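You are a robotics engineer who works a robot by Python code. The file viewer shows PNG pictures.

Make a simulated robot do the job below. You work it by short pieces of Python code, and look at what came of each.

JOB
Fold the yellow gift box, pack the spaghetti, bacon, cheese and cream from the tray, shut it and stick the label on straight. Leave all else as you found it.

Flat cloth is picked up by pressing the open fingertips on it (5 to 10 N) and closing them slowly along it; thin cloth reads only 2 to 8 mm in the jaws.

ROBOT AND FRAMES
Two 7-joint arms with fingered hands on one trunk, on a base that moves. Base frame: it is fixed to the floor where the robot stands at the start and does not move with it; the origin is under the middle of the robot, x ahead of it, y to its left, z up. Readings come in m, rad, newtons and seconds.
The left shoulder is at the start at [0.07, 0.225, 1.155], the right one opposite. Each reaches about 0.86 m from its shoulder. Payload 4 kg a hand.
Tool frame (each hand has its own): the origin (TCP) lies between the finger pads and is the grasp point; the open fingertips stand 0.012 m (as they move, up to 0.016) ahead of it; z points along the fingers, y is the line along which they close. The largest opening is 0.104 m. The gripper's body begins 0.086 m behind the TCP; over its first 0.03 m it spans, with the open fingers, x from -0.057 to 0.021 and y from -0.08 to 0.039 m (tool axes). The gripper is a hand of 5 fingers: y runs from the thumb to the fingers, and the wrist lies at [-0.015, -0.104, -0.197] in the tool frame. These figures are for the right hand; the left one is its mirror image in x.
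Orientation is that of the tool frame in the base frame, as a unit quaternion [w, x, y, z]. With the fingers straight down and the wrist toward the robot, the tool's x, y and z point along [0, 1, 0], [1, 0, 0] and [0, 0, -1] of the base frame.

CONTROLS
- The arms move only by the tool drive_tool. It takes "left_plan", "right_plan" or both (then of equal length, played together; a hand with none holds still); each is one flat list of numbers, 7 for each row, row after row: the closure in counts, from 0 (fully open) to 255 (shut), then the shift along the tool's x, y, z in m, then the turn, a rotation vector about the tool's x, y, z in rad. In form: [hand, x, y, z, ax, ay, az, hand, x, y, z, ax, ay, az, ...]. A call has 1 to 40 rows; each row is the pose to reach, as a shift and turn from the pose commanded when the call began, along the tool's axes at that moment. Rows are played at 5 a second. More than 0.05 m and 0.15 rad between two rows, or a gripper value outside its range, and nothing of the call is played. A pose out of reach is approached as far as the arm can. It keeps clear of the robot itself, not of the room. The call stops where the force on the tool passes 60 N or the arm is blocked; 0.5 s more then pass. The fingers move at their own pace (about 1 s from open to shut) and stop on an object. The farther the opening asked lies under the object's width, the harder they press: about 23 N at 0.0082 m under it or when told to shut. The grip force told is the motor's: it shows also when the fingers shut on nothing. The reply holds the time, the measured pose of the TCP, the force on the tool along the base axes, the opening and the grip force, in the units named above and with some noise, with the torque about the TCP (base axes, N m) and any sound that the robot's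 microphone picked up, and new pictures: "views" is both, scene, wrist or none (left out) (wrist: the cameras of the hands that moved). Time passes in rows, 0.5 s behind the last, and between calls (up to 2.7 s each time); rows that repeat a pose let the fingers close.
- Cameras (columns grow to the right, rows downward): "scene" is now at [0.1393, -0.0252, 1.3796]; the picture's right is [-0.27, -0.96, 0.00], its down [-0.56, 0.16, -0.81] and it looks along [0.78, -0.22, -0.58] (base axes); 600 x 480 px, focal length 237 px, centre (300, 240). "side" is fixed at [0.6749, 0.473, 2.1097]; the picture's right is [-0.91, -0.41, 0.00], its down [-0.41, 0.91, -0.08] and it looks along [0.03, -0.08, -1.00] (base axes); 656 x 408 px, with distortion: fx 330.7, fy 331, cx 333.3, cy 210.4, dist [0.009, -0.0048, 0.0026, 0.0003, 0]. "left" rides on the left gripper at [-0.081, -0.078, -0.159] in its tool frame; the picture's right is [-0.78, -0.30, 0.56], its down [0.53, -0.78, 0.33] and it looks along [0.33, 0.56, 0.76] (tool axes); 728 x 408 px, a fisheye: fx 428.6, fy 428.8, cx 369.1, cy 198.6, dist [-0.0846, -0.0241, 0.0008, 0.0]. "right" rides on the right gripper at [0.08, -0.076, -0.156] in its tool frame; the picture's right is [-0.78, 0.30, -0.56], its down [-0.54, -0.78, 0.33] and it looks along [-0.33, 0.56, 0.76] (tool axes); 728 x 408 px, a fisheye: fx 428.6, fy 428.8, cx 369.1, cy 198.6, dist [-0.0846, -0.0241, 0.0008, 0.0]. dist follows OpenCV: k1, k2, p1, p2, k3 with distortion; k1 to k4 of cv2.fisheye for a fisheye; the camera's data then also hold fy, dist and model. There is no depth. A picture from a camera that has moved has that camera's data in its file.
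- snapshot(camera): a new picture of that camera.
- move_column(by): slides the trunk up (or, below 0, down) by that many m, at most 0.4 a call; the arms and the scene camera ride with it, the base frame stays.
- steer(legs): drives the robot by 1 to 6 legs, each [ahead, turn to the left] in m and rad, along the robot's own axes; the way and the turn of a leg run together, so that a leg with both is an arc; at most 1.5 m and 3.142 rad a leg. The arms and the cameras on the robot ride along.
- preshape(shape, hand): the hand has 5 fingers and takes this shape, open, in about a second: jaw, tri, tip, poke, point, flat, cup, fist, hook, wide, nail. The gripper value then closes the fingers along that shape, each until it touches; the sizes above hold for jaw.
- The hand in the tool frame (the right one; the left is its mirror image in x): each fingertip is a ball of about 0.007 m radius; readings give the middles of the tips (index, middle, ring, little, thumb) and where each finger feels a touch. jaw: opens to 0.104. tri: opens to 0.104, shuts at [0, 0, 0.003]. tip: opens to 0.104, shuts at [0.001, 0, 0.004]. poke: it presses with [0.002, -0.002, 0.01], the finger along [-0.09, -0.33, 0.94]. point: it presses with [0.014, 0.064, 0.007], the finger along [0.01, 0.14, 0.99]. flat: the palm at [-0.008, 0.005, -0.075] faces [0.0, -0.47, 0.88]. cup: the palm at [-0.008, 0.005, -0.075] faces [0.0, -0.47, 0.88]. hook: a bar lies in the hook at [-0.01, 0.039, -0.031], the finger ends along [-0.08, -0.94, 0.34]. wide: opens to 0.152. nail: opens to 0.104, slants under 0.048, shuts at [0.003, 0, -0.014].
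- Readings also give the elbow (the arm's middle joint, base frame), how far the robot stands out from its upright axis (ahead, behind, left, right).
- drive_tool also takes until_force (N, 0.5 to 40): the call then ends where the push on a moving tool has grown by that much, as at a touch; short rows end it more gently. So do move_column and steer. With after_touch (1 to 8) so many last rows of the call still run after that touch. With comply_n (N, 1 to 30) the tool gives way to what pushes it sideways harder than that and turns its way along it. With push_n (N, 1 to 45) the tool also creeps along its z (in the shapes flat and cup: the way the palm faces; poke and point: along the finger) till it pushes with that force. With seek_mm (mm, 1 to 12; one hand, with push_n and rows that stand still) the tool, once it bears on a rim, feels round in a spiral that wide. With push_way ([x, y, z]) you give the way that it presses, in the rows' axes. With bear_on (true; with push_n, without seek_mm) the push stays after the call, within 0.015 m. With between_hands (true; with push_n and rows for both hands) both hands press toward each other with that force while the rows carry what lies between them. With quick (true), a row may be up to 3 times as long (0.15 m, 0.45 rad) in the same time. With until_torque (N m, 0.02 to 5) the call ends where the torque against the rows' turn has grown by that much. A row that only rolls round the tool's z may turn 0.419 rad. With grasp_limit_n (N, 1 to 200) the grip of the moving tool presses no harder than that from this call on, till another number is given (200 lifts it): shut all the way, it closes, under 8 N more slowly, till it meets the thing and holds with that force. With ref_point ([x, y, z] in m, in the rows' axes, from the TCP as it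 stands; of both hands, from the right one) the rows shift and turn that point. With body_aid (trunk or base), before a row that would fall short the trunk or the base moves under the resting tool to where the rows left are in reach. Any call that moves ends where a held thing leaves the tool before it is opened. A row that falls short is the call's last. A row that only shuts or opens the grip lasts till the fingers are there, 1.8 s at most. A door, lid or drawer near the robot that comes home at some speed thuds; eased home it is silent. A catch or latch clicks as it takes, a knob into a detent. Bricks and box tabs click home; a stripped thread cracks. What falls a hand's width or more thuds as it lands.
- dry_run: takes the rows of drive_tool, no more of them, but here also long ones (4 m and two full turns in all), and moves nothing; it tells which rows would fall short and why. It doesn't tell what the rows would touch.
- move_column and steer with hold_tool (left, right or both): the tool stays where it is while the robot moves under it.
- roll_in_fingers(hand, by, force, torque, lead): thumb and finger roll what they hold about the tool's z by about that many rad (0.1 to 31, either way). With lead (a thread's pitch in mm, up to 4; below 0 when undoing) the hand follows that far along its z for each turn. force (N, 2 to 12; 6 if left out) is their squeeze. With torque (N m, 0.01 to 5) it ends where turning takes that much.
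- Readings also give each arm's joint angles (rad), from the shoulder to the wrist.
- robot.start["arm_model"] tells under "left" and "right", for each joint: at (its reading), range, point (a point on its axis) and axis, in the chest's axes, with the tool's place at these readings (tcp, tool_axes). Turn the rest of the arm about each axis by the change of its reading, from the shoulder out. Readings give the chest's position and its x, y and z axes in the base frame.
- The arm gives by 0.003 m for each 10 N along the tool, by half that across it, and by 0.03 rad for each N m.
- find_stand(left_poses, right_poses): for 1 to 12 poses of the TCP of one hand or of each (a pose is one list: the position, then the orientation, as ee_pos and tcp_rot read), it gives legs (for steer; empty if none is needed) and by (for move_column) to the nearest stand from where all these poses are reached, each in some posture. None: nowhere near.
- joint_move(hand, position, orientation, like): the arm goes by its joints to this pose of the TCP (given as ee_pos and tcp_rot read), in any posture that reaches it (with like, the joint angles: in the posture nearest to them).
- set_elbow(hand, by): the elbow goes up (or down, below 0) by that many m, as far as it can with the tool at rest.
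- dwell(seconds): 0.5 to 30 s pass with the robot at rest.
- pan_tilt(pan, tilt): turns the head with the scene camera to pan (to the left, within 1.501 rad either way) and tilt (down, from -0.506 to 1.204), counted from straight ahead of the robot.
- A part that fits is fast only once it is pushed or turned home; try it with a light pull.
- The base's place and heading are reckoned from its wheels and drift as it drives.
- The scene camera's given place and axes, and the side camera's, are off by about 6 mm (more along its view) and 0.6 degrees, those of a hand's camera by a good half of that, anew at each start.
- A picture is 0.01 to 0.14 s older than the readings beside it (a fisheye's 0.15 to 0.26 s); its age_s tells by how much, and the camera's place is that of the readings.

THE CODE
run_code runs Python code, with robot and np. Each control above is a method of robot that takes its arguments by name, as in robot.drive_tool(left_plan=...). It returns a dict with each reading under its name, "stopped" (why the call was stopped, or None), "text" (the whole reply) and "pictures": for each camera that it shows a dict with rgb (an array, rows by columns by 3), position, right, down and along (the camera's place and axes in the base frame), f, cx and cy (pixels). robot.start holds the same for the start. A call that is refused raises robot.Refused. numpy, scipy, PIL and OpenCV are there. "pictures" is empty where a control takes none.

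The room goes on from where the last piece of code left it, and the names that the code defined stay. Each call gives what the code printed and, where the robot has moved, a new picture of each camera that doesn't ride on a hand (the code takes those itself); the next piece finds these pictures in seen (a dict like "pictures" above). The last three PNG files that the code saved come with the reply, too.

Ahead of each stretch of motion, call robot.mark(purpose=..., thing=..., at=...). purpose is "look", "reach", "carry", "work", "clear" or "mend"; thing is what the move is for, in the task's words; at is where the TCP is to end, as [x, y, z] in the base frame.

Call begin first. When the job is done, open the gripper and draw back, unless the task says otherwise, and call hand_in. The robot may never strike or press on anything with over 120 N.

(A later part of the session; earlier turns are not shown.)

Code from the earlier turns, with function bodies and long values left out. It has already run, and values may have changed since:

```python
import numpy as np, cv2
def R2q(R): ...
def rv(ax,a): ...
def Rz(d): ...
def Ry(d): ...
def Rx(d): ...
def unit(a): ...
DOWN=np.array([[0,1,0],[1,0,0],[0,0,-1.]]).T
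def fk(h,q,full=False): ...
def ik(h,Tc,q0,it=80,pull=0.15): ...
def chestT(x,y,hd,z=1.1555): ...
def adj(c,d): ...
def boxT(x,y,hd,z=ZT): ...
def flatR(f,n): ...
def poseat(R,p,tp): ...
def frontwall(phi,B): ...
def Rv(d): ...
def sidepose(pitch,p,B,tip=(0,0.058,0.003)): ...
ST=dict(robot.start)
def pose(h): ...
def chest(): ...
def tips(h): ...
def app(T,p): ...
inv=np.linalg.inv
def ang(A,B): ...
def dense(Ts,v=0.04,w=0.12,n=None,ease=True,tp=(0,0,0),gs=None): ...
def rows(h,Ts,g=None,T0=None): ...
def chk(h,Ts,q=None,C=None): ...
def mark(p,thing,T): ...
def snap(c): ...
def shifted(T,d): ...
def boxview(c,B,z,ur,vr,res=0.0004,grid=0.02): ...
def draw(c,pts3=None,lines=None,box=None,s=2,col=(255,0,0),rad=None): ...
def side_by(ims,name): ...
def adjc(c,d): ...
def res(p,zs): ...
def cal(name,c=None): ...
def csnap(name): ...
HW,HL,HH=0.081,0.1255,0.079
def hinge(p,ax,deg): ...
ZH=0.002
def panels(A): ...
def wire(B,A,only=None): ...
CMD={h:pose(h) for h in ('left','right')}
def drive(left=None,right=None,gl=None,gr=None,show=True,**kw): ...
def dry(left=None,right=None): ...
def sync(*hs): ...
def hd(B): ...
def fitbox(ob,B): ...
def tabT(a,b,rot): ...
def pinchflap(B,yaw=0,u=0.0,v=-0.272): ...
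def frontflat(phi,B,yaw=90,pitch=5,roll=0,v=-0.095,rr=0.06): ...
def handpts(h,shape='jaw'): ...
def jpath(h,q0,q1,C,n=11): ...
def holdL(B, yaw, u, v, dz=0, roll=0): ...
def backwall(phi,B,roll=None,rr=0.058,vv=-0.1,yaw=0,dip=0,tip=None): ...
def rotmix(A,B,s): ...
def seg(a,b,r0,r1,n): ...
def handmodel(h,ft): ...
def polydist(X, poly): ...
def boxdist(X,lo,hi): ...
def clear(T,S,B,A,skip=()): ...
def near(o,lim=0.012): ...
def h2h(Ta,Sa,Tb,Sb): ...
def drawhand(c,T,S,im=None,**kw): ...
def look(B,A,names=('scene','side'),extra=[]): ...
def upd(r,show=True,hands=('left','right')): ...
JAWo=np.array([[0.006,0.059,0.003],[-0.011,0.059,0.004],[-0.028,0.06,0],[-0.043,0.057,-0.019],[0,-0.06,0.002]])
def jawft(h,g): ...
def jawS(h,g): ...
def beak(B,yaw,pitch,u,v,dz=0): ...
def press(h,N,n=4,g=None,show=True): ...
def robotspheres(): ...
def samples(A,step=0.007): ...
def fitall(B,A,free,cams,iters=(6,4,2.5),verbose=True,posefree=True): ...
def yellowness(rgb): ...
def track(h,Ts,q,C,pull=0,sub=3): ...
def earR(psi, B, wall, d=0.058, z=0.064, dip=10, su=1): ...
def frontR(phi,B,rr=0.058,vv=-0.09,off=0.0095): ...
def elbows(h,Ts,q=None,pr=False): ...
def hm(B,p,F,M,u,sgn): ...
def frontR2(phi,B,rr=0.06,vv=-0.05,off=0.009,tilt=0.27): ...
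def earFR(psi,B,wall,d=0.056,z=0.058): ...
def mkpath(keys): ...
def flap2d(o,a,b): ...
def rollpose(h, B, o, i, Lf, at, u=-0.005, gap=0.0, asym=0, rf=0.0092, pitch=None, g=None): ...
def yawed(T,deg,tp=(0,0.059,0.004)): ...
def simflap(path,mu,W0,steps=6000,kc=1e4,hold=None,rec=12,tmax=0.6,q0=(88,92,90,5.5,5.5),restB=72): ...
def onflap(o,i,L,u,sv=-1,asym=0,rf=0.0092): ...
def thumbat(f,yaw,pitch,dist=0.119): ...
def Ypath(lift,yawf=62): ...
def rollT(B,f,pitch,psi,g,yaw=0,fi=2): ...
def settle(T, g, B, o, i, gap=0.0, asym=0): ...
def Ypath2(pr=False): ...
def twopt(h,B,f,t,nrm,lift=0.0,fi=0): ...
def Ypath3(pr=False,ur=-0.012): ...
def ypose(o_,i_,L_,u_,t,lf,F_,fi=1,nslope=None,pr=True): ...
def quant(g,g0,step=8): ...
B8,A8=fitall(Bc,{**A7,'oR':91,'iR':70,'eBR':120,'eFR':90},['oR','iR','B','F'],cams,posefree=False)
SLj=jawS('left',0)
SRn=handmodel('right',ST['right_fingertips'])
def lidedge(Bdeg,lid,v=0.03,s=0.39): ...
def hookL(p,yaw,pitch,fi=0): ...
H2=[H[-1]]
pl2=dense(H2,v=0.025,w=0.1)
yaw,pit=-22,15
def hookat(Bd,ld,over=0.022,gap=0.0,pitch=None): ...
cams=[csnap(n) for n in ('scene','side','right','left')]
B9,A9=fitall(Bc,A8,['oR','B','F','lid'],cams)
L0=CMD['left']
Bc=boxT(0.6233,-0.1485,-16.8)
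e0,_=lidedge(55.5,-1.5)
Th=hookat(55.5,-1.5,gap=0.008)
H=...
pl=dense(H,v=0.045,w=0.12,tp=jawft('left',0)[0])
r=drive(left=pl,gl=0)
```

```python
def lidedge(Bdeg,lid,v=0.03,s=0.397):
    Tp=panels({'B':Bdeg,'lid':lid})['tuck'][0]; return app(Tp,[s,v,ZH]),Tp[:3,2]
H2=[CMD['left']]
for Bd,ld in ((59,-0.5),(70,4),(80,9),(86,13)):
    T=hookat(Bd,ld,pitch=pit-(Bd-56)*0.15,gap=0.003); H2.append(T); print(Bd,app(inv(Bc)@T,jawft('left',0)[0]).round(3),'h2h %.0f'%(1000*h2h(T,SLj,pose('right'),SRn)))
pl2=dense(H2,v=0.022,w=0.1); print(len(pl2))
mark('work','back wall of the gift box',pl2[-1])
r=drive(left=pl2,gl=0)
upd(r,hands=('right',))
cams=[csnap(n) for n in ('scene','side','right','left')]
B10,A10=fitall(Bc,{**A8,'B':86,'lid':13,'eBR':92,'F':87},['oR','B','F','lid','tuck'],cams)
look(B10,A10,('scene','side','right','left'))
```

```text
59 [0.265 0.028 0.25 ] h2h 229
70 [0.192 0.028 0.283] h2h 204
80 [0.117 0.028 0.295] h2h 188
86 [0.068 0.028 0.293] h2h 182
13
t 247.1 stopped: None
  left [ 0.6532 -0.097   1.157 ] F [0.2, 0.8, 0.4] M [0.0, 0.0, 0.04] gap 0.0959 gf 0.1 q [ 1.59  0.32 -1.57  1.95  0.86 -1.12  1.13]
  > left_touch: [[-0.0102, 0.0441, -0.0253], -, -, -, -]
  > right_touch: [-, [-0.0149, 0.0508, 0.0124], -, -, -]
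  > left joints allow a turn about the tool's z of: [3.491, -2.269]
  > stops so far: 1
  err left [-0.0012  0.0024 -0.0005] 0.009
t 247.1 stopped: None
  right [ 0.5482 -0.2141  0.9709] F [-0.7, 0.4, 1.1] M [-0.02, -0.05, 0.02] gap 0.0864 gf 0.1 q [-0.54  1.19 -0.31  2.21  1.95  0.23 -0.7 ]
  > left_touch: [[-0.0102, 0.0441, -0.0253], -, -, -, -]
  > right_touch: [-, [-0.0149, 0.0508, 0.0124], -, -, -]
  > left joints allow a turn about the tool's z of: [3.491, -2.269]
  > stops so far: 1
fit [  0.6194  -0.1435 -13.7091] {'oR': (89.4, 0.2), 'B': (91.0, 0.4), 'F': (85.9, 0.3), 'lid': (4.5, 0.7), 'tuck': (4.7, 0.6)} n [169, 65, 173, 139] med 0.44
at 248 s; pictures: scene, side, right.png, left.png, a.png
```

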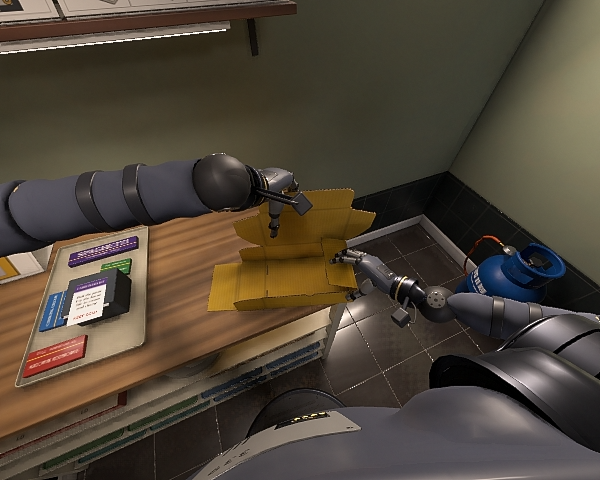

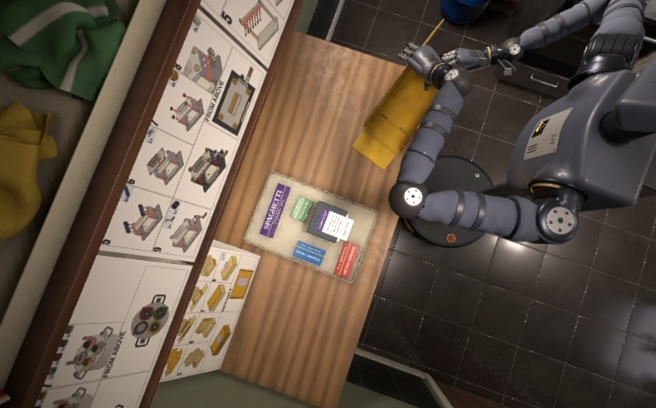

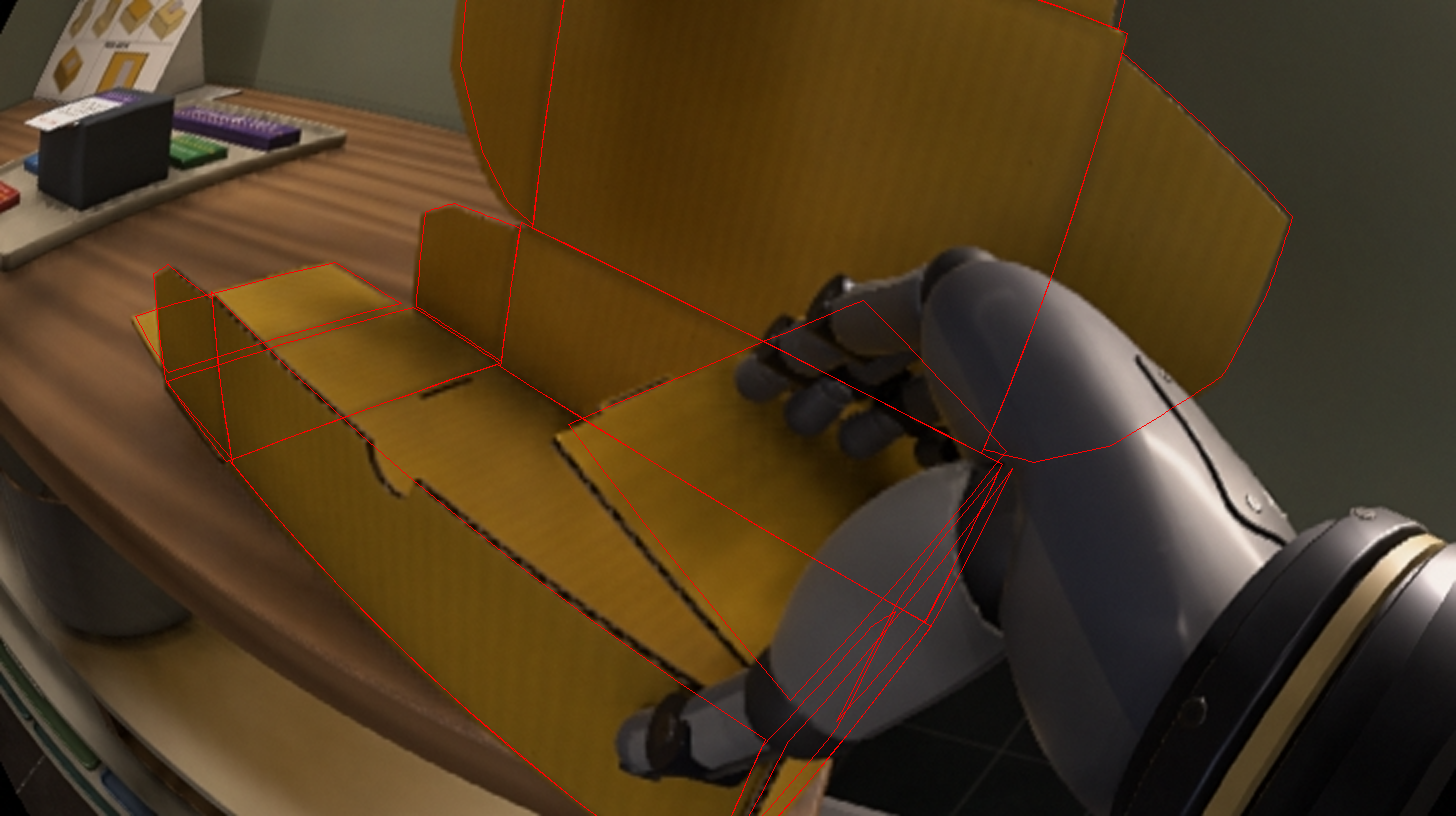

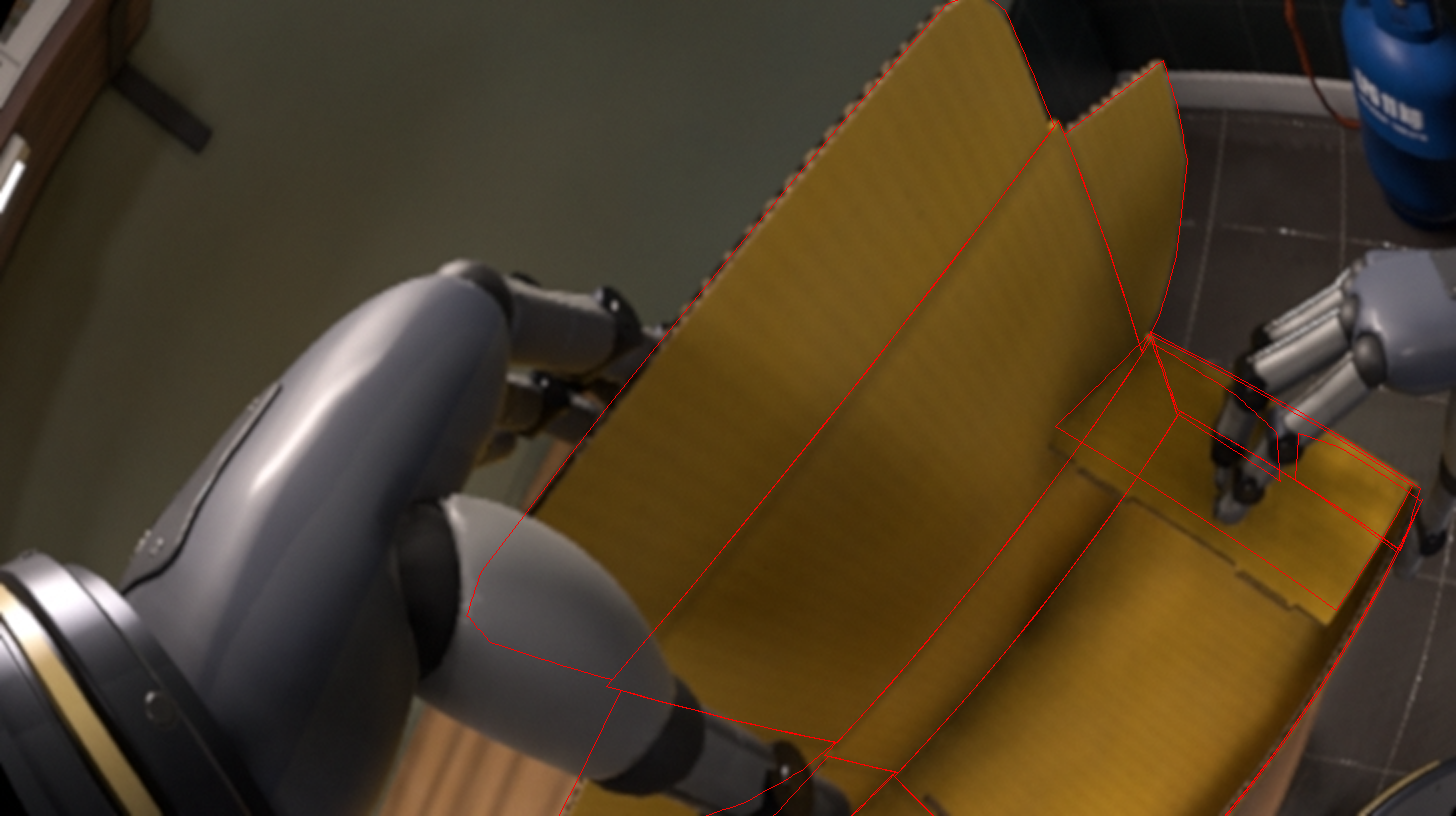

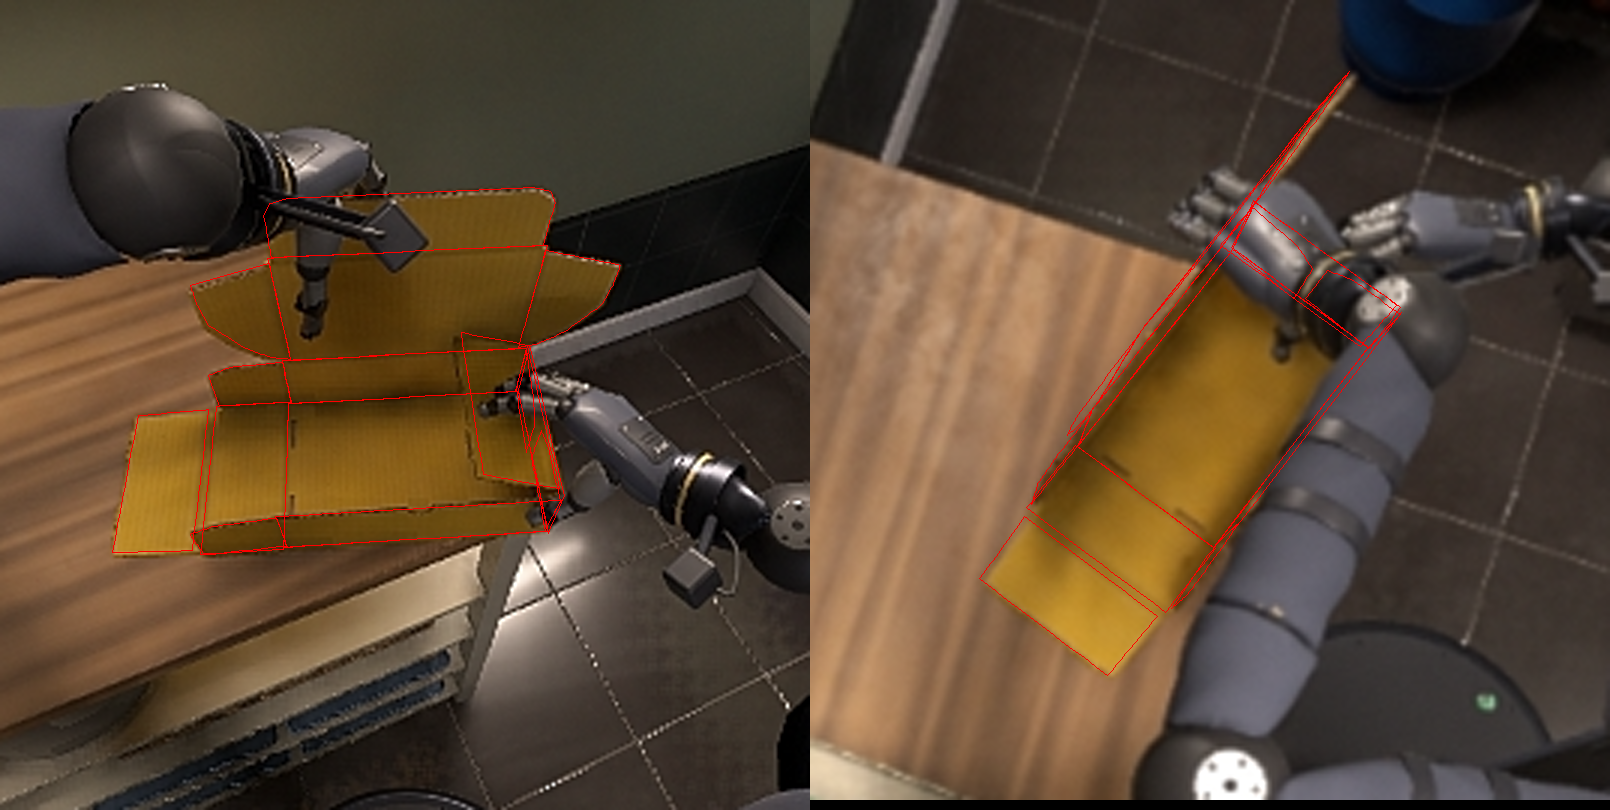

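```python
B10,A10=fitall(B10,{**A10,'iR':72},['oR','iR','B','F','lid','tuck'],cams)
Bc=B10; A6=dict(A10); sync('right')
print(app(inv(Bc),tips('right')).round(4))
def wz(u,w,z): return [u,-HL+w,z]
def keyseq(lst):
    out=[]
    for o_,i_,L_,u_,t,lf,asym in lst:
        f,nr=onflap(o_,i_,L_,u_,asym=asym); T,g=twopt('right',Bc,f,t,nr,lf,fi=1); T2,j,L,hh=settle(T,g,Bc,o_,i_,asym=asym)
        print(o_,i_,'g%.0f tip'%g,j,L,hh,'sh %.1f'%(1000*np.linalg.norm(T2[:3,3]-T[:3,3])),'f',f.round(3),'wr',app(inv(Bc)@T,[-0.015,-0.104,-0.197]).round(2),near(clear(T2,jawS('right',g),Bc,{**A6,'oR':o_,'iR':i_,'F':88,'eFR':90,'eBR':90}),0.012),'h2h %.0f'%(1000*h2h(T2,jawS('right',g),pose('left'),SLj)))
        out.append((T2,g))
    return out
KA=keyseq([(90,88,0.05,-0.010,wz(-0.0915,0.022,0.066),2,-18),(90,102,0.049,-0.010,wz(-0.0915,0.016,0.066),2,-25),
  (89,103,0.049,-0.010,wz(-0.096,-0.008,0.063),2,-25),(89,103,0.049,-0.010,wz(-0.078,-0.016,0.059),2,-25),(90,106,0.049,-0.010,wz(-0.058,-0.0105,0.055),2,-25)])
KB=keyseq([(90,128,0.051,-0.012,wz(-0.042,-0.0098,0.048),2,-20),(90,152,0.052,-0.014,wz(-0.032,-0.0098,0.04),1,-12),(90,174,0.052,-0.015,wz(-0.026,-0.0098,0.033),1,-2)])
Ts=[CMD['right']]+[k[0] for k in KA+KB]; gs=[45]+[k[1] for k in KA+KB]
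pa,ga=dense(Ts,v=0.012,w=0.1,gs=gs,tp=JAWo[1]); print(len(pa))
for q_,e_,m_ in track('right',pa,np.array(ST['right_joint angles']),chest(),0.02)[::2]: print(q_.round(2),round(e_,4),round(m_,2),app(chest(),fk('right',q_,True)[1][3]).round(2))
dry(right=pa)
```

```text
fit [  0.6194  -0.1435 -13.6974] {'oR': (89.9, 0.3), 'iR': (47.3, 7.0), 'B': (91.1, 0.4), 'F': (85.8, 0.3), 'lid': (4.4, 0.7), 'tuck': (4.7, 0.6)} n [170, 64, 171, 140] med 0.43
[[-0.0137 -0.0636  0.1139]
 [-0.0043 -0.0754  0.1073]
 [ 0.0027 -0.0897  0.1036]
 [ 0.0063 -0.1107  0.1081]
 [-0.0929 -0.1     0.0633]]
90 88 g65 tip 1 [0.064 0.05  0.035 0.017] [ 3.  0.  1. 14.] sh 0.0 f [-0.01  -0.069  0.095] wr [-0.17 -0.21  0.23] iR:-2(9) F:-0(36) eFR:9(37) oR:11(38) h2h 173
90 102 g66 tip 1 [0.063 0.049 0.035 0.017] [ 4.  0.  1. 15.] sh 0.0 f [-0.01  -0.068  0.081] wr [-0.16 -0.17  0.25] iR:-2(9) F:-1(37) eFR:6(37) oR:9(37) h2h 160
89 103 g26 tip 1 [0.061 0.049 0.036 0.018] [ 4.  0.  1. 15.] sh 0.0 f [-0.01  -0.069  0.081] wr [-0.15 -0.2   0.25] iR:-2(9) oR:5(38) F:6(38) eFR:7(37) h2h 175
89 103 g44 tip 1 [0.058 0.049 0.038 0.021] [ 3.  0.  2. 15.] sh 0.0 f [-0.01  -0.069  0.081] wr [-0.12 -0.23  0.24] iR:-2(9) oR:4(38) F:9(38) eFR:9(38) h2h 183
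90 106 g83 tip 1 [0.056 0.049 0.04  0.024] [ 3.  0.  2. 14.] sh 0.0 f [-0.01  -0.068  0.077] wr [-0.1  -0.24  0.23] iR:-2(9) oR:2(36) eFR:5(36) h2h 184
90 128 g120 tip 1 [0.056 0.051 0.044 0.028] [ 1.  0.  3. 13.] sh 0.0 f [-0.012 -0.072  0.057] wr [-0.08 -0.22  0.24] iR:-1(9) oR:-1(39) eFR:3(38) h2h 175
90 152 g164 tip 0 [0.057 0.052 0.044 0.028] [ 0.  0.  4. 13.] sh 0.5 f [-0.014 -0.085  0.039] wr [-0.09 -0.19  0.24] oR:-4(40) iR:-0(0) eFR:-0(39) h2h 178
90 174 g212 tip 0 [0.062 0.052 0.04  0.022] [ 0.  3.  9. 18.] sh 3.5 f [-0.015 -0.103  0.029] wr [-0.15 -0.16  0.22] F:-12(45) oR:-11(42) eFR:-7(41) iR:-4(42) floor:9(0) h2h 185
24
[-0.45  1.26 -0.42  2.23  2.08  0.3  -0.81] 0.0 0.29 [ 0.2  -0.54  1.22]
[-0.12  1.36 -0.75  2.31  2.57  0.45 -1.29] 0.0 0.2 [ 0.24 -0.54  1.24]
[ 0.28  1.36 -1.1   2.37  2.86  0.64 -1.68] 0.0278 0.0 [ 0.27 -0.54  1.24]
[ 0.89  1.32 -1.68  2.41  2.86  0.82 -1.8 ] 0.09 0.0 [ 0.31 -0.54  1.26]
[ 1.55  1.36 -2.39  2.32  2.86  0.5  -1.68] 0.0409 0.0 [ 0.32 -0.54  1.31]
[ 1.66  1.37 -2.49  2.22  2.79  0.23 -1.59] 0.0 0.07 [ 0.31 -0.55  1.31]
[ 1.74  1.31 -2.55  2.16  2.73  0.12 -1.62] 0.0 0.02 [ 0.33 -0.54  1.32]
[ 1.87  1.18 -2.57  2.17  2.86  0.18 -1.87] 0.0925 0.0 [ 0.37 -0.53  1.35]
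[ 2.    1.08 -2.57  2.26  2.86  0.32 -2.06] 0.2061 0.0 [ 0.39 -0.51  1.38]
[ 1.92  1.01 -2.57  2.28  2.86  0.49 -2.23] 0.1946 0.0 [ 0.41 -0.5   1.37]
[ 1.74  0.99 -2.57  2.27  2.86  0.67 -2.37] 0.1203 0.0 [ 0.42 -0.49  1.34]
[ 1.62  0.97 -2.57  2.27  2.86  0.83 -2.47] 0.0675 0.0 [ 0.43 -0.49  1.32]
dry: right hand would fall short: row 8, 15, 16, 17, 18, 19, 20, 21, 22, 23, 24 (row 8: joint 3, 5 at its end (1 is at the shoulder); short by 0.005 m and 0.052 rad; another posture of the arm reaches the last pose; with body_aid the robot looks for a place from which the rows are in reach)
right fingertips at the last pose, as now bent (base frame): [[0.575, -0.204, 0.892], [0.59, -0.205, 0.903], [0.599, -0.204, 0.915], [0.603, -0.199, 0.936], [0.552, -0.296, 0.926]]
at 248 s; pictures: scene, side
```

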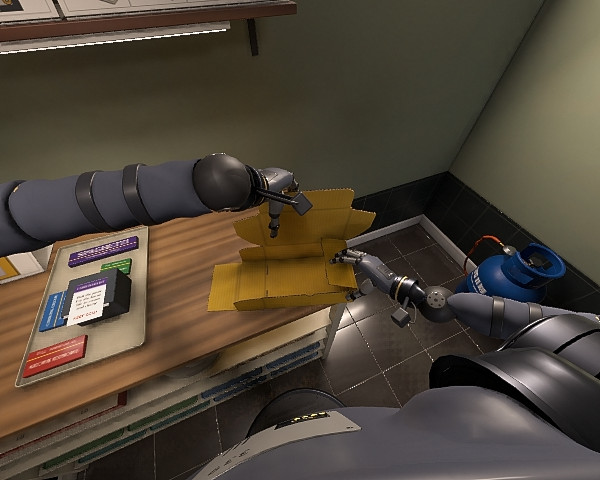

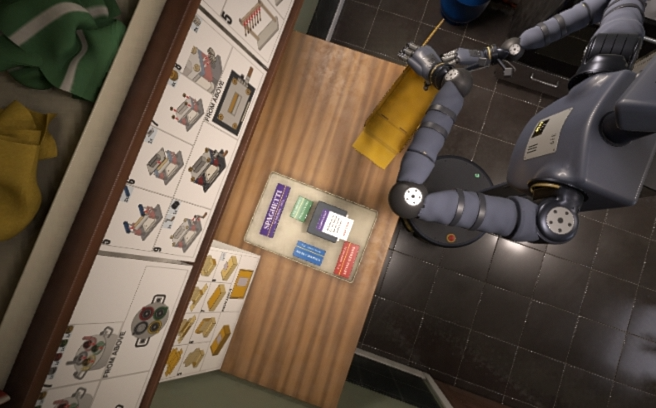

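```python
def swivel(h,T,q,C,dz,n=20,pr=True):
    q=np.array(q,float); Ci=inv(C); out=[]
    z0=app(C,fk(h,q,True)[1][3])[2]
    for k in range(200):
        Tq,pts,axs=fk(h,q,True); J=np.vstack([np.cross(axs,Tq[:3,3]-pts).T,0.3*axs.T]); nv=np.linalg.svd(J)[2][-1]
        de=np.cross(axs[:3],pts[3]-pts[:3]).T@nv[:3]
        nv=nv*np.sign(de[2])*np.sign(dz); q,e,m=ik(h,Ci@T,q+nv*0.06,6,0); el=app(C,fk(h,q,True)[1][3]); out.append((q.copy(),el,m,e))
        if abs(el[2]-z0)>abs(dz) or m<1e-3: break
    if pr:
        for q_,el,m,e in out[::max(1,len(out)//8)]+[out[-1]]: print(q_.round(2),el.round(3),round(m,2),round(e,4))
    return q
qd=swivel('right',CMD['right'],ST['right_joint angles'],chest(),-0.18)
def pinchR(o_,i_,L_,at,u,yaw,asym=0):
    T,g,p=rollpose('right',Bc,o_,i_,L_,at,u=u,asym=asym); tp=jawft('right',g)[1]
    T=poseat(Rz(-yaw)@T[:3,:3],app(T,tp),tp); T,j,L,hh=settle(T,g,Bc,o_,i_,asym=asym)
    print(o_,i_,'g%.0f p%.0f tip'%(g,p),j,L,hh,'thumb',app(inv(Bc)@T,jawft('right',g)[4]).round(3),'wr',app(inv(Bc)@T,[-0.015,-0.104,-0.197]).round(2),near(clear(T,jawS('right',g),Bc,{**A6,'oR':o_,'iR':i_,'F':88,'eFR':90,'eBR':90}),0.012))
    return T,g
KB=[pinchR(90,128,0.051,0.034,-0.022,14,-20),pinchR(90,152,0.051,0.043,-0.022,6,-12),pinchR(90,174,0.051,0.049,-0.022,3,-2)]
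Ts=[CMD['right']]+[k[0] for k in KA+KB]; gs=[45]+[k[1] for k in KA+KB]
pa,ga=dense(Ts,v=0.012,w=0.1,gs=gs,tp=JAWo[1]); print(len(pa))
for q_,e_,m_ in track('right',pa,qd,chest(),0.02)[::2]: print(q_.round(2),round(e_,4),round(m_,2),app(chest(),fk('right',q_,True)[1][3]).round(2))
```

```text
[-0.55  1.17 -0.29  2.2   1.97  0.21 -0.73] [ 0.18  -0.527  1.199] 0.31 0.0
[-0.58  1.12 -0.23  2.2   2.07  0.17 -0.85] [ 0.169 -0.521  1.189] 0.31 0.0
[-0.6   1.09 -0.19  2.2   2.18  0.14 -0.98] [ 0.161 -0.516  1.182] 0.31 0.0
[-0.61  1.06 -0.17  2.2   2.3   0.12 -1.11] [ 0.156 -0.512  1.177] 0.31 0.0
[-0.62  1.04 -0.16  2.2   2.42  0.1  -1.24] [ 0.152 -0.509  1.174] 0.31 0.0
[-0.62  1.03 -0.14  2.2   2.54  0.09 -1.37] [ 0.15  -0.507  1.171] 0.31 0.0
[-0.62  1.02 -0.13  2.2   2.66  0.08 -1.5 ] [ 0.147 -0.505  1.169] 0.2 0.0
[-0.63  1.01 -0.12  2.2   2.79  0.08 -1.63] [ 0.145 -0.503  1.166] 0.07 0.0
[-0.63  1.   -0.12  2.2   2.86  0.08 -1.71] [ 0.144 -0.502  1.165] 0.0 0.0002
90 128 g135 p10 tip 1 [0.054 0.051 0.046 0.031] [3. 0. 1. 9.] thumb [-0.037 -0.13   0.047] wr [-0.05 -0.24  0.24] oR:-4(36) iR:-1(9) eFR:-1(36)
90 152 g171 p3 tip 1 [0.052 0.051 0.047 0.033] [2. 0. 1. 6.] thumb [-0.027 -0.133  0.038] wr [-0.02 -0.22  0.24] oR:-1(36) iR:-0(9) eFR:2(36)
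90 174 g214 p-1 tip 1 [0.051 0.051 0.047 0.034] [1. 0. 1. 3.] thumb [-0.024 -0.134  0.032] wr [-0.01 -0.22  0.24] oR:-0(36) iR:0(9) eFR:3(36) eBR:11(18)
19
[-0.61  1.05 -0.15  2.23  2.83  0.14 -1.67] 0.0 0.03 [ 0.15 -0.51  1.17]
[-0.42  1.23 -0.38  2.31  2.85  0.39 -1.66] 0.0 0.01 [ 0.2  -0.53  1.21]
[ 0.22  1.35 -1.03  2.37  2.86  0.64 -1.72] 0.0374 0.0 [ 0.26 -0.54  1.24]
[ 0.87  1.33 -1.65  2.41  2.86  0.81 -1.81] 0.0917 0.0 [ 0.31 -0.54  1.26]
[ 1.56  1.36 -2.39  2.32  2.86  0.48 -1.68] 0.04 0.0 [ 0.32 -0.54  1.31]
[ 1.65  1.37 -2.48  2.21  2.78  0.21 -1.6 ] 0.0 0.08 [ 0.31 -0.55  1.31]
[ 1.72  1.31 -2.51  2.11  2.71  0.02 -1.59] 0.0 0.05 [ 0.33 -0.54  1.32]
[ 1.78  1.18 -2.57  2.    2.64 -0.14 -1.52] 0.0005 0.0 [ 0.37 -0.53  1.33]
[ 1.79  1.08 -2.57  1.93  2.38 -0.25 -1.3 ] 0.0067 0.0 [ 0.4  -0.51  1.34]
[ 1.77  1.06 -2.56  1.91  2.25 -0.29 -1.19] 0.0 0.01 [ 0.4  -0.51  1.34]
at 248 s; pictures: none, as the robot has not moved
```

```python
C0=CMD['right']; ftn=np.array(ST['right_fingertips'])
def cl(T,g,o_,i_,asym=-25):
    T2,j,L,hh=settle(T,g,Bc,o_,i_,asym=asym)
    print(o_,i_,'g%.0f tip'%g,j,L,hh,'sh %.1f'%(1000*(T2[:3,3]-T[:3,3])[2]),'thumb',app(inv(Bc)@T2,jawft('right',g)[4]).round(3),'wr',app(inv(Bc)@T2,[-0.015,-0.104,-0.197]).round(2),near(clear(T2,jawS('right',g),Bc,{**A6,'oR':o_,'iR':i_,'F':88,'eFR':90,'eBR':90}),0.012))
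    return T2,g
def about(T,R,tp): return poseat(R@T[:3,:3],app(T,tp),tp)
ub,vb=Bc[:3,0],Bc[:3,1]
ring=lambda g:jawft('right',g)[2]
T1=shifted(about(C0,rv(vb,np.radians(6)),jawft('right',45)[4]),0.001*ub+0.004*vb); T1,_=cl(T1,45,90,97)
def unyaw(T,g0,g,deg,du=0,dw=0,pitch=0):
    p=app(T,ring(g0))+du*ub+dw*vb; return poseat(rv(ub,np.radians(pitch))@Rz(deg)@T[:3,:3],p,ring(g))
T2,_=cl(unyaw(T1,45,30,16,du=-0.004),30,89,98)
T3,_=cl(unyaw(T1,45,45,30,du=-0.004),45,89,98)
T4,_=cl(unyaw(T1,45,85,42,du=-0.004,dw=0.004),85,90,100)
KA=[(T1,45),(T2,30),(T3,45),(T4,85)]
KB=[pinchR(90,128,0.046,0.036,-0.016,10,-20),pinchR(90,152,0.049,0.043,-0.018,4,-12),pinchR(90,174,0.051,0.049,-0.018,2,-2)]
Ts=[C0]+[k[0] for k in KA+KB]; gs=[45]+[k[1] for k in KA+KB]
pa,ga=dense(Ts,v=0.012,w=0.1,gs=gs,tp=JAWo[2]); print(len(pa))
for q_,e_,m_ in track('right',pa,np.array(ST['right_joint angles']),chest(),0.0): print(q_.round(2),round(e_,4),round(m_,2),app(chest(),fk('right',q_,True)[1][3]).round(2),(q_[5]*np.array([np.cos(q_[4]),np.sin(q_[4])])).round(2))
dry(right=pa)
```

```text
90 97 g45 tip 2 [0.057 0.046 0.032 0.009] [16.  6.  0.  3.] sh -4.1 thumb [-0.092 -0.095  0.058] wr [-0.16 -0.24  0.19] iR:-2(18) F:-2(38) eFR:6(39) oR:7(39)
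89 98 g30 tip 2 [0.052 0.044 0.033 0.012] [15.  6.  0.  4.] sh -0.1 thumb [-0.093 -0.126  0.055] wr [-0.12 -0.29  0.19] iR:-2(18) oR:0(37) F:2(36) eFR:2(36)
89 98 g45 tip 2 [0.046 0.041 0.033 0.015] [15.  5.  0.  4.] sh -0.1 thumb [-0.077 -0.144  0.058] wr [-0.06 -0.31  0.19] iR:-2(18) oR:9(36)
90 100 g85 tip 2 [0.041 0.04  0.035 0.021] [14.  5.  0.  3.] sh -2.5 thumb [-0.056 -0.143  0.062] wr [-0.01 -0.31  0.19] iR:-2(18) oR:9(36) eFR:12(36)
90 128 g142 p15 tip 1 [0.048 0.046 0.041 0.027] [2. 0. 1. 9.] thumb [-0.026 -0.132  0.045] wr [-0.03 -0.26  0.22] oR:-2(36) iR:-1(9) eFR:1(36)
90 152 g173 p5 tip 1 [0.049 0.049 0.045 0.032] [1. 0. 1. 6.] thumb [-0.021 -0.134  0.038] wr [-0.01 -0.23  0.23] oR:-0(36) iR:-0(9) eFR:3(36)
90 174 g214 p-1 tip 1 [0.051 0.051 0.047 0.034] [1. 0. 1. 3.] thumb [-0.019 -0.134  0.032] wr [-0.01 -0.22  0.24] oR:0(36) iR:0(9) eFR:3(36) eBR:11(18)
20
[-0.48  1.21 -0.37  2.19  2.03  0.24 -0.73] 0.0 0.32 [ 0.19 -0.53  1.2 ] [-0.1   0.21]
[-0.37  1.25 -0.47  2.19  2.17  0.24 -0.78] 0.0 0.33 [ 0.21 -0.54  1.21] [-0.14  0.2 ]
[-0.46  1.21 -0.32  2.15  2.04  0.06 -0.68] 0.0 0.37 [ 0.2  -0.53  1.21] [-0.03  0.06]
[-0.54  1.07 -0.11  2.1   1.95 -0.22 -0.68] 0.0 0.42 [ 0.17 -0.51  1.18] [ 0.08 -0.2 ]
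[-0.52  1.01 -0.04  2.04  2.   -0.42 -0.78] 0.0 0.47 [ 0.16 -0.5   1.16] [ 0.18 -0.38]
[-0.46  0.99 -0.03  1.98  2.06 -0.57 -0.85] 0.0 0.54 [ 0.17 -0.5   1.15] [ 0.27 -0.51]
[-0.38  0.99 -0.05  1.91  2.1  -0.71 -0.91] 0.0 0.6 [ 0.19 -0.5   1.15] [ 0.36 -0.61]
[-0.28  0.99 -0.09  1.84  2.13 -0.84 -0.95] 0.0 0.67 [ 0.2  -0.5   1.14] [ 0.44 -0.71]
[-0.17  0.98 -0.15  1.77  2.13 -0.96 -0.98] 0.0 0.73 [ 0.22 -0.5   1.14] [ 0.51 -0.81]
[-0.08  0.98 -0.21  1.72  2.12 -1.04 -1.  ] 0.0 0.74 [ 0.24 -0.5   1.13] [ 0.54 -0.89]
[-0.07  0.99 -0.22  1.76  2.05 -1.   -1.01] 0.0 0.75 [ 0.24 -0.5   1.14] [ 0.46 -0.89]
[-0.06  1.01 -0.24  1.8   1.98 -0.96 -1.02] 0.0 0.71 [ 0.24 -0.5   1.14] [ 0.38 -0.88]
[-0.05  1.02 -0.26  1.84  1.9  -0.92 -1.03] 0.0 0.67 [ 0.24 -0.5   1.14] [ 0.3  -0.87]
[-0.05  1.03 -0.28  1.87  1.82 -0.89 -1.03] 0.0 0.64 [ 0.24 -0.51  1.15] [ 0.22 -0.86]
[-0.04  1.04 -0.3   1.91  1.73 -0.85 -1.03] 0.0 0.6 [ 0.25 -0.51  1.15] [ 0.14 -0.84]
[ 0.01  1.05 -0.36  1.92  1.65 -0.88 -1.  ] 0.0 0.6 [ 0.25 -0.51  1.15] [ 0.07 -0.87]
[ 0.1   1.04 -0.42  1.9   1.58 -0.95 -0.96] 0.0 0.61 [ 0.27 -0.51  1.15] [ 0.01 -0.95]
[ 0.16  1.02 -0.48  1.89  1.51 -1.02 -0.92] 0.0 0.62 [ 0.28 -0.5   1.15] [-0.07 -1.02]
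[ 0.19  1.02 -0.51  1.89  1.46 -1.06 -0.9 ] 0.0 0.62 [ 0.29 -0.5   1.15] [-0.12 -1.05]
[ 0.21  1.01 -0.52  1.89  1.44 -1.07 -0.89] 0.0 0.63 [ 0.29 -0.5   1.15] [-0.14 -1.06]
dry: every row is in reach
right fingertips at the last pose, as now bent (base frame): [[0.58, -0.204, 0.913], [0.598, -0.209, 0.913], [0.612, -0.213, 0.917], [0.628, -0.218, 0.932], [0.559, -0.303, 0.916]]
at 248 s; pictures: scene, side
```

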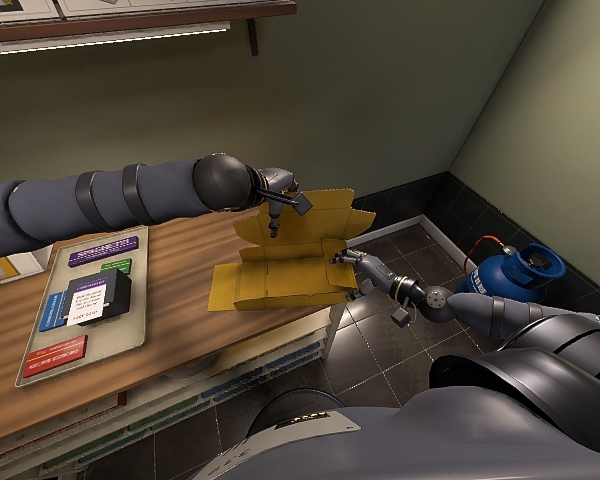

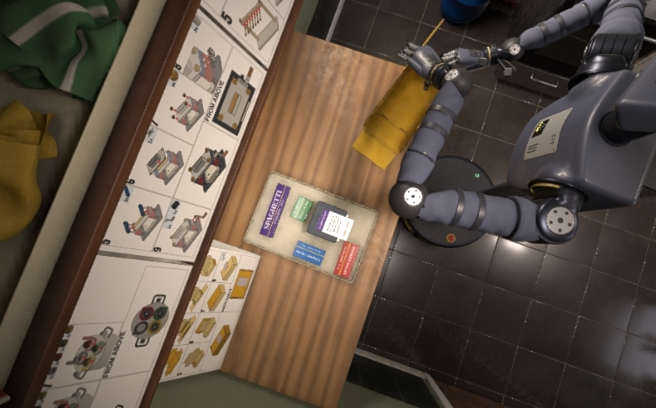

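```python
T2,_=cl(unyaw(T1,45,12,15,du=-0.003),12,89,98)
T3,_=cl(unyaw(T1,45,40,29,du=-0.004),40,89,98)
T4,_=cl(unyaw(T1,45,100,44,du=-0.002,dw=0.004,pitch=-4),100,90,102)
pa1=dense([C0,T1],v=0.005,w=0.05,tp=JAWo[2],ease=False)
pa2,ga2=dense([T1,T2,T3,T4],v=0.012,w=0.09,gs=[45,12,40,100],tp=JAWo[2])
gq=[45]*len(pa1)+quant(ga2,45); print(len(pa1),len(pa2),gq)
for T,g in zip(pa2,gq[len(pa1):]): print(g,app(inv(Bc)@T,jawft('right',g)[[2,4]]).round(3).tolist(),near(clear(T,jawS('right',g),Bc,{**A6,'oR':90,'iR':98,'F':88,'eFR':90,'eBR':90},skip=('iR',)),0.01))
rr=dry(right=pa1+pa2)
```

```text
89 98 g12 tip 2 [0.053 0.045 0.033 0.011] [16.  6.  0.  4.] sh -0.1 thumb [-0.099 -0.128  0.053] wr [-0.12 -0.28  0.18] iR:-2(18) oR:6(37) eFR:8(37) F:8(37)
89 98 g40 tip 2 [0.047 0.041 0.033 0.015] [15.  5.  0.  4.] sh -0.1 thumb [-0.079 -0.144  0.057] wr [-0.07 -0.31  0.19] iR:-2(18) oR:9(36)
90 102 g100 tip 2 [0.04  0.039 0.035 0.022] [14.  5.  0.  4.] sh -3.8 thumb [-0.049 -0.142  0.067] wr [ 0.   -0.3   0.21] iR:-2(18) oR:8(36) eFR:11(36)
4 11 [45, 45, 45, 45, 45, 31, 21, 21, 21, 33, 44, 63, 81, 100, 100]
45 [[0.007, -0.086, 0.086], [-0.093, -0.1, 0.057]] F:-1(38) eFR:3(39) oR:4(39)
31 [[0.006, -0.086, 0.086], [-0.097, -0.109, 0.055]] F:1(39) oR:2(39) eFR:3(38)
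21 [[0.005, -0.086, 0.087], [-0.099, -0.12, 0.053]] oR:4(38) F:5(38) eFR:5(38)
21 [[0.005, -0.085, 0.086], [-0.097, -0.128, 0.053]] oR:5(37) F:6(37) eFR:6(37)
21 [[0.005, -0.085, 0.087], [-0.092, -0.136, 0.054]] oR:5(36) F:8(36) eFR:8(36)
33 [[0.005, -0.085, 0.087], [-0.085, -0.141, 0.056]] oR:7(36) F:10(36) eFR:10(36)
44 [[0.005, -0.085, 0.087], [-0.077, -0.145, 0.058]] 
63 [[0.005, -0.085, 0.086], [-0.068, -0.146, 0.061]] 
81 [[0.005, -0.083, 0.085], [-0.059, -0.145, 0.064]] 
100 [[0.006, -0.083, 0.084], [-0.052, -0.142, 0.066]] oR:8(36)
100 [[0.007, -0.082, 0.084], [-0.049, -0.142, 0.067]] oR:8(36)
dry: every row is in reach
right fingertips at the last pose, as now bent (base frame): [[0.586, -0.203, 0.984], [0.6, -0.21, 0.975], [0.613, -0.219, 0.972], [0.627, -0.234, 0.976], [0.531, -0.28, 0.947]]
at 248 s; pictures: scene, side
```

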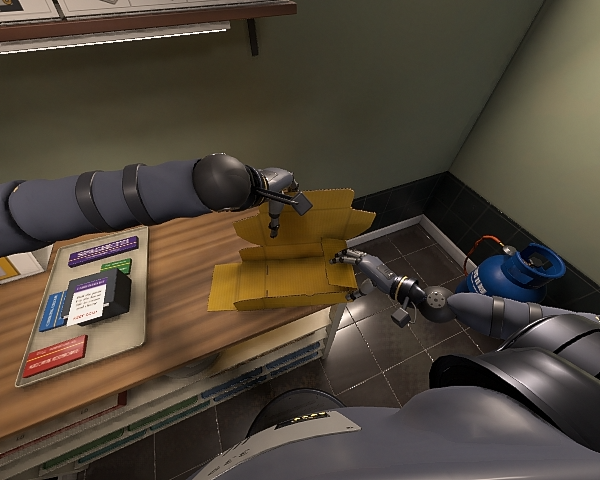

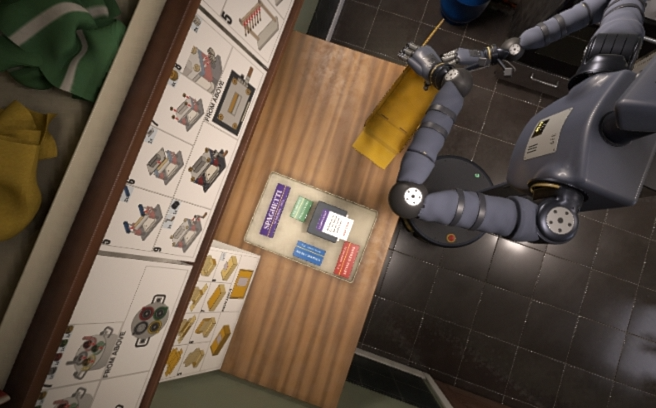

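```python
mark('work','right side flap of the gift box',T4)
r=drive(right=pa1,gr=45)
print(app(inv(Bc),tips('right')).round(3), Bc[:3,:3].T@np.array(r['right_ft_force']))
cams=[csnap(n) for n in ('scene','side','right','left')]
B11,A11=fitall(Bc,{**A10,'iR':97,'F':87},['oR','B','F','lid','tuck'],cams)
look(B11,A11,('right','left'))
side_by([draw(cams[0],box=(295,215,385,325),s=7),draw(cams[3],box=(490,130,728,350),s=4)],'z2.png')
```

```text
t 249.8 stopped: None
  right [ 0.5519 -0.2119  0.9633] F [-1.3, -0.5, 2.4] M [-0.02, -0.18, -0.03] gap 0.0872 gf 0.0 q [-0.36  1.28 -0.49  2.2   2.2   0.26 -0.8 ]
  > left_touch: [[-0.0108, 0.0417, -0.0257], -, -, -, -]
  > right_touch: [-, [-0.0152, 0.0505, 0.0131], [-0.03, 0.0534, 0.0067], -, -]
  > right joints allow a turn about the tool's z of: [0.524, -0.175]
  > stops so far: 1
  err right [-0.0008 -0.0003  0.0009] 0.008
[[-0.009 -0.06   0.102]
 [ 0.    -0.072  0.095]
 [ 0.007 -0.087  0.091]
 [ 0.011 -0.108  0.095]
 [-0.092 -0.097  0.06 ]] [-1.1446 -0.7936  2.4   ]
fit [  0.6175  -0.1401 -11.5485] {'oR': (89.6, 0.3), 'B': (91.9, 0.5), 'F': (88.6, 0.5), 'lid': (3.2, 0.7), 'tuck': (5.7, 0.5)} n [163, 78, 162, 111] med 0.5
at 250 s; pictures: scene, side, right.png, left.png, z2.png
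```

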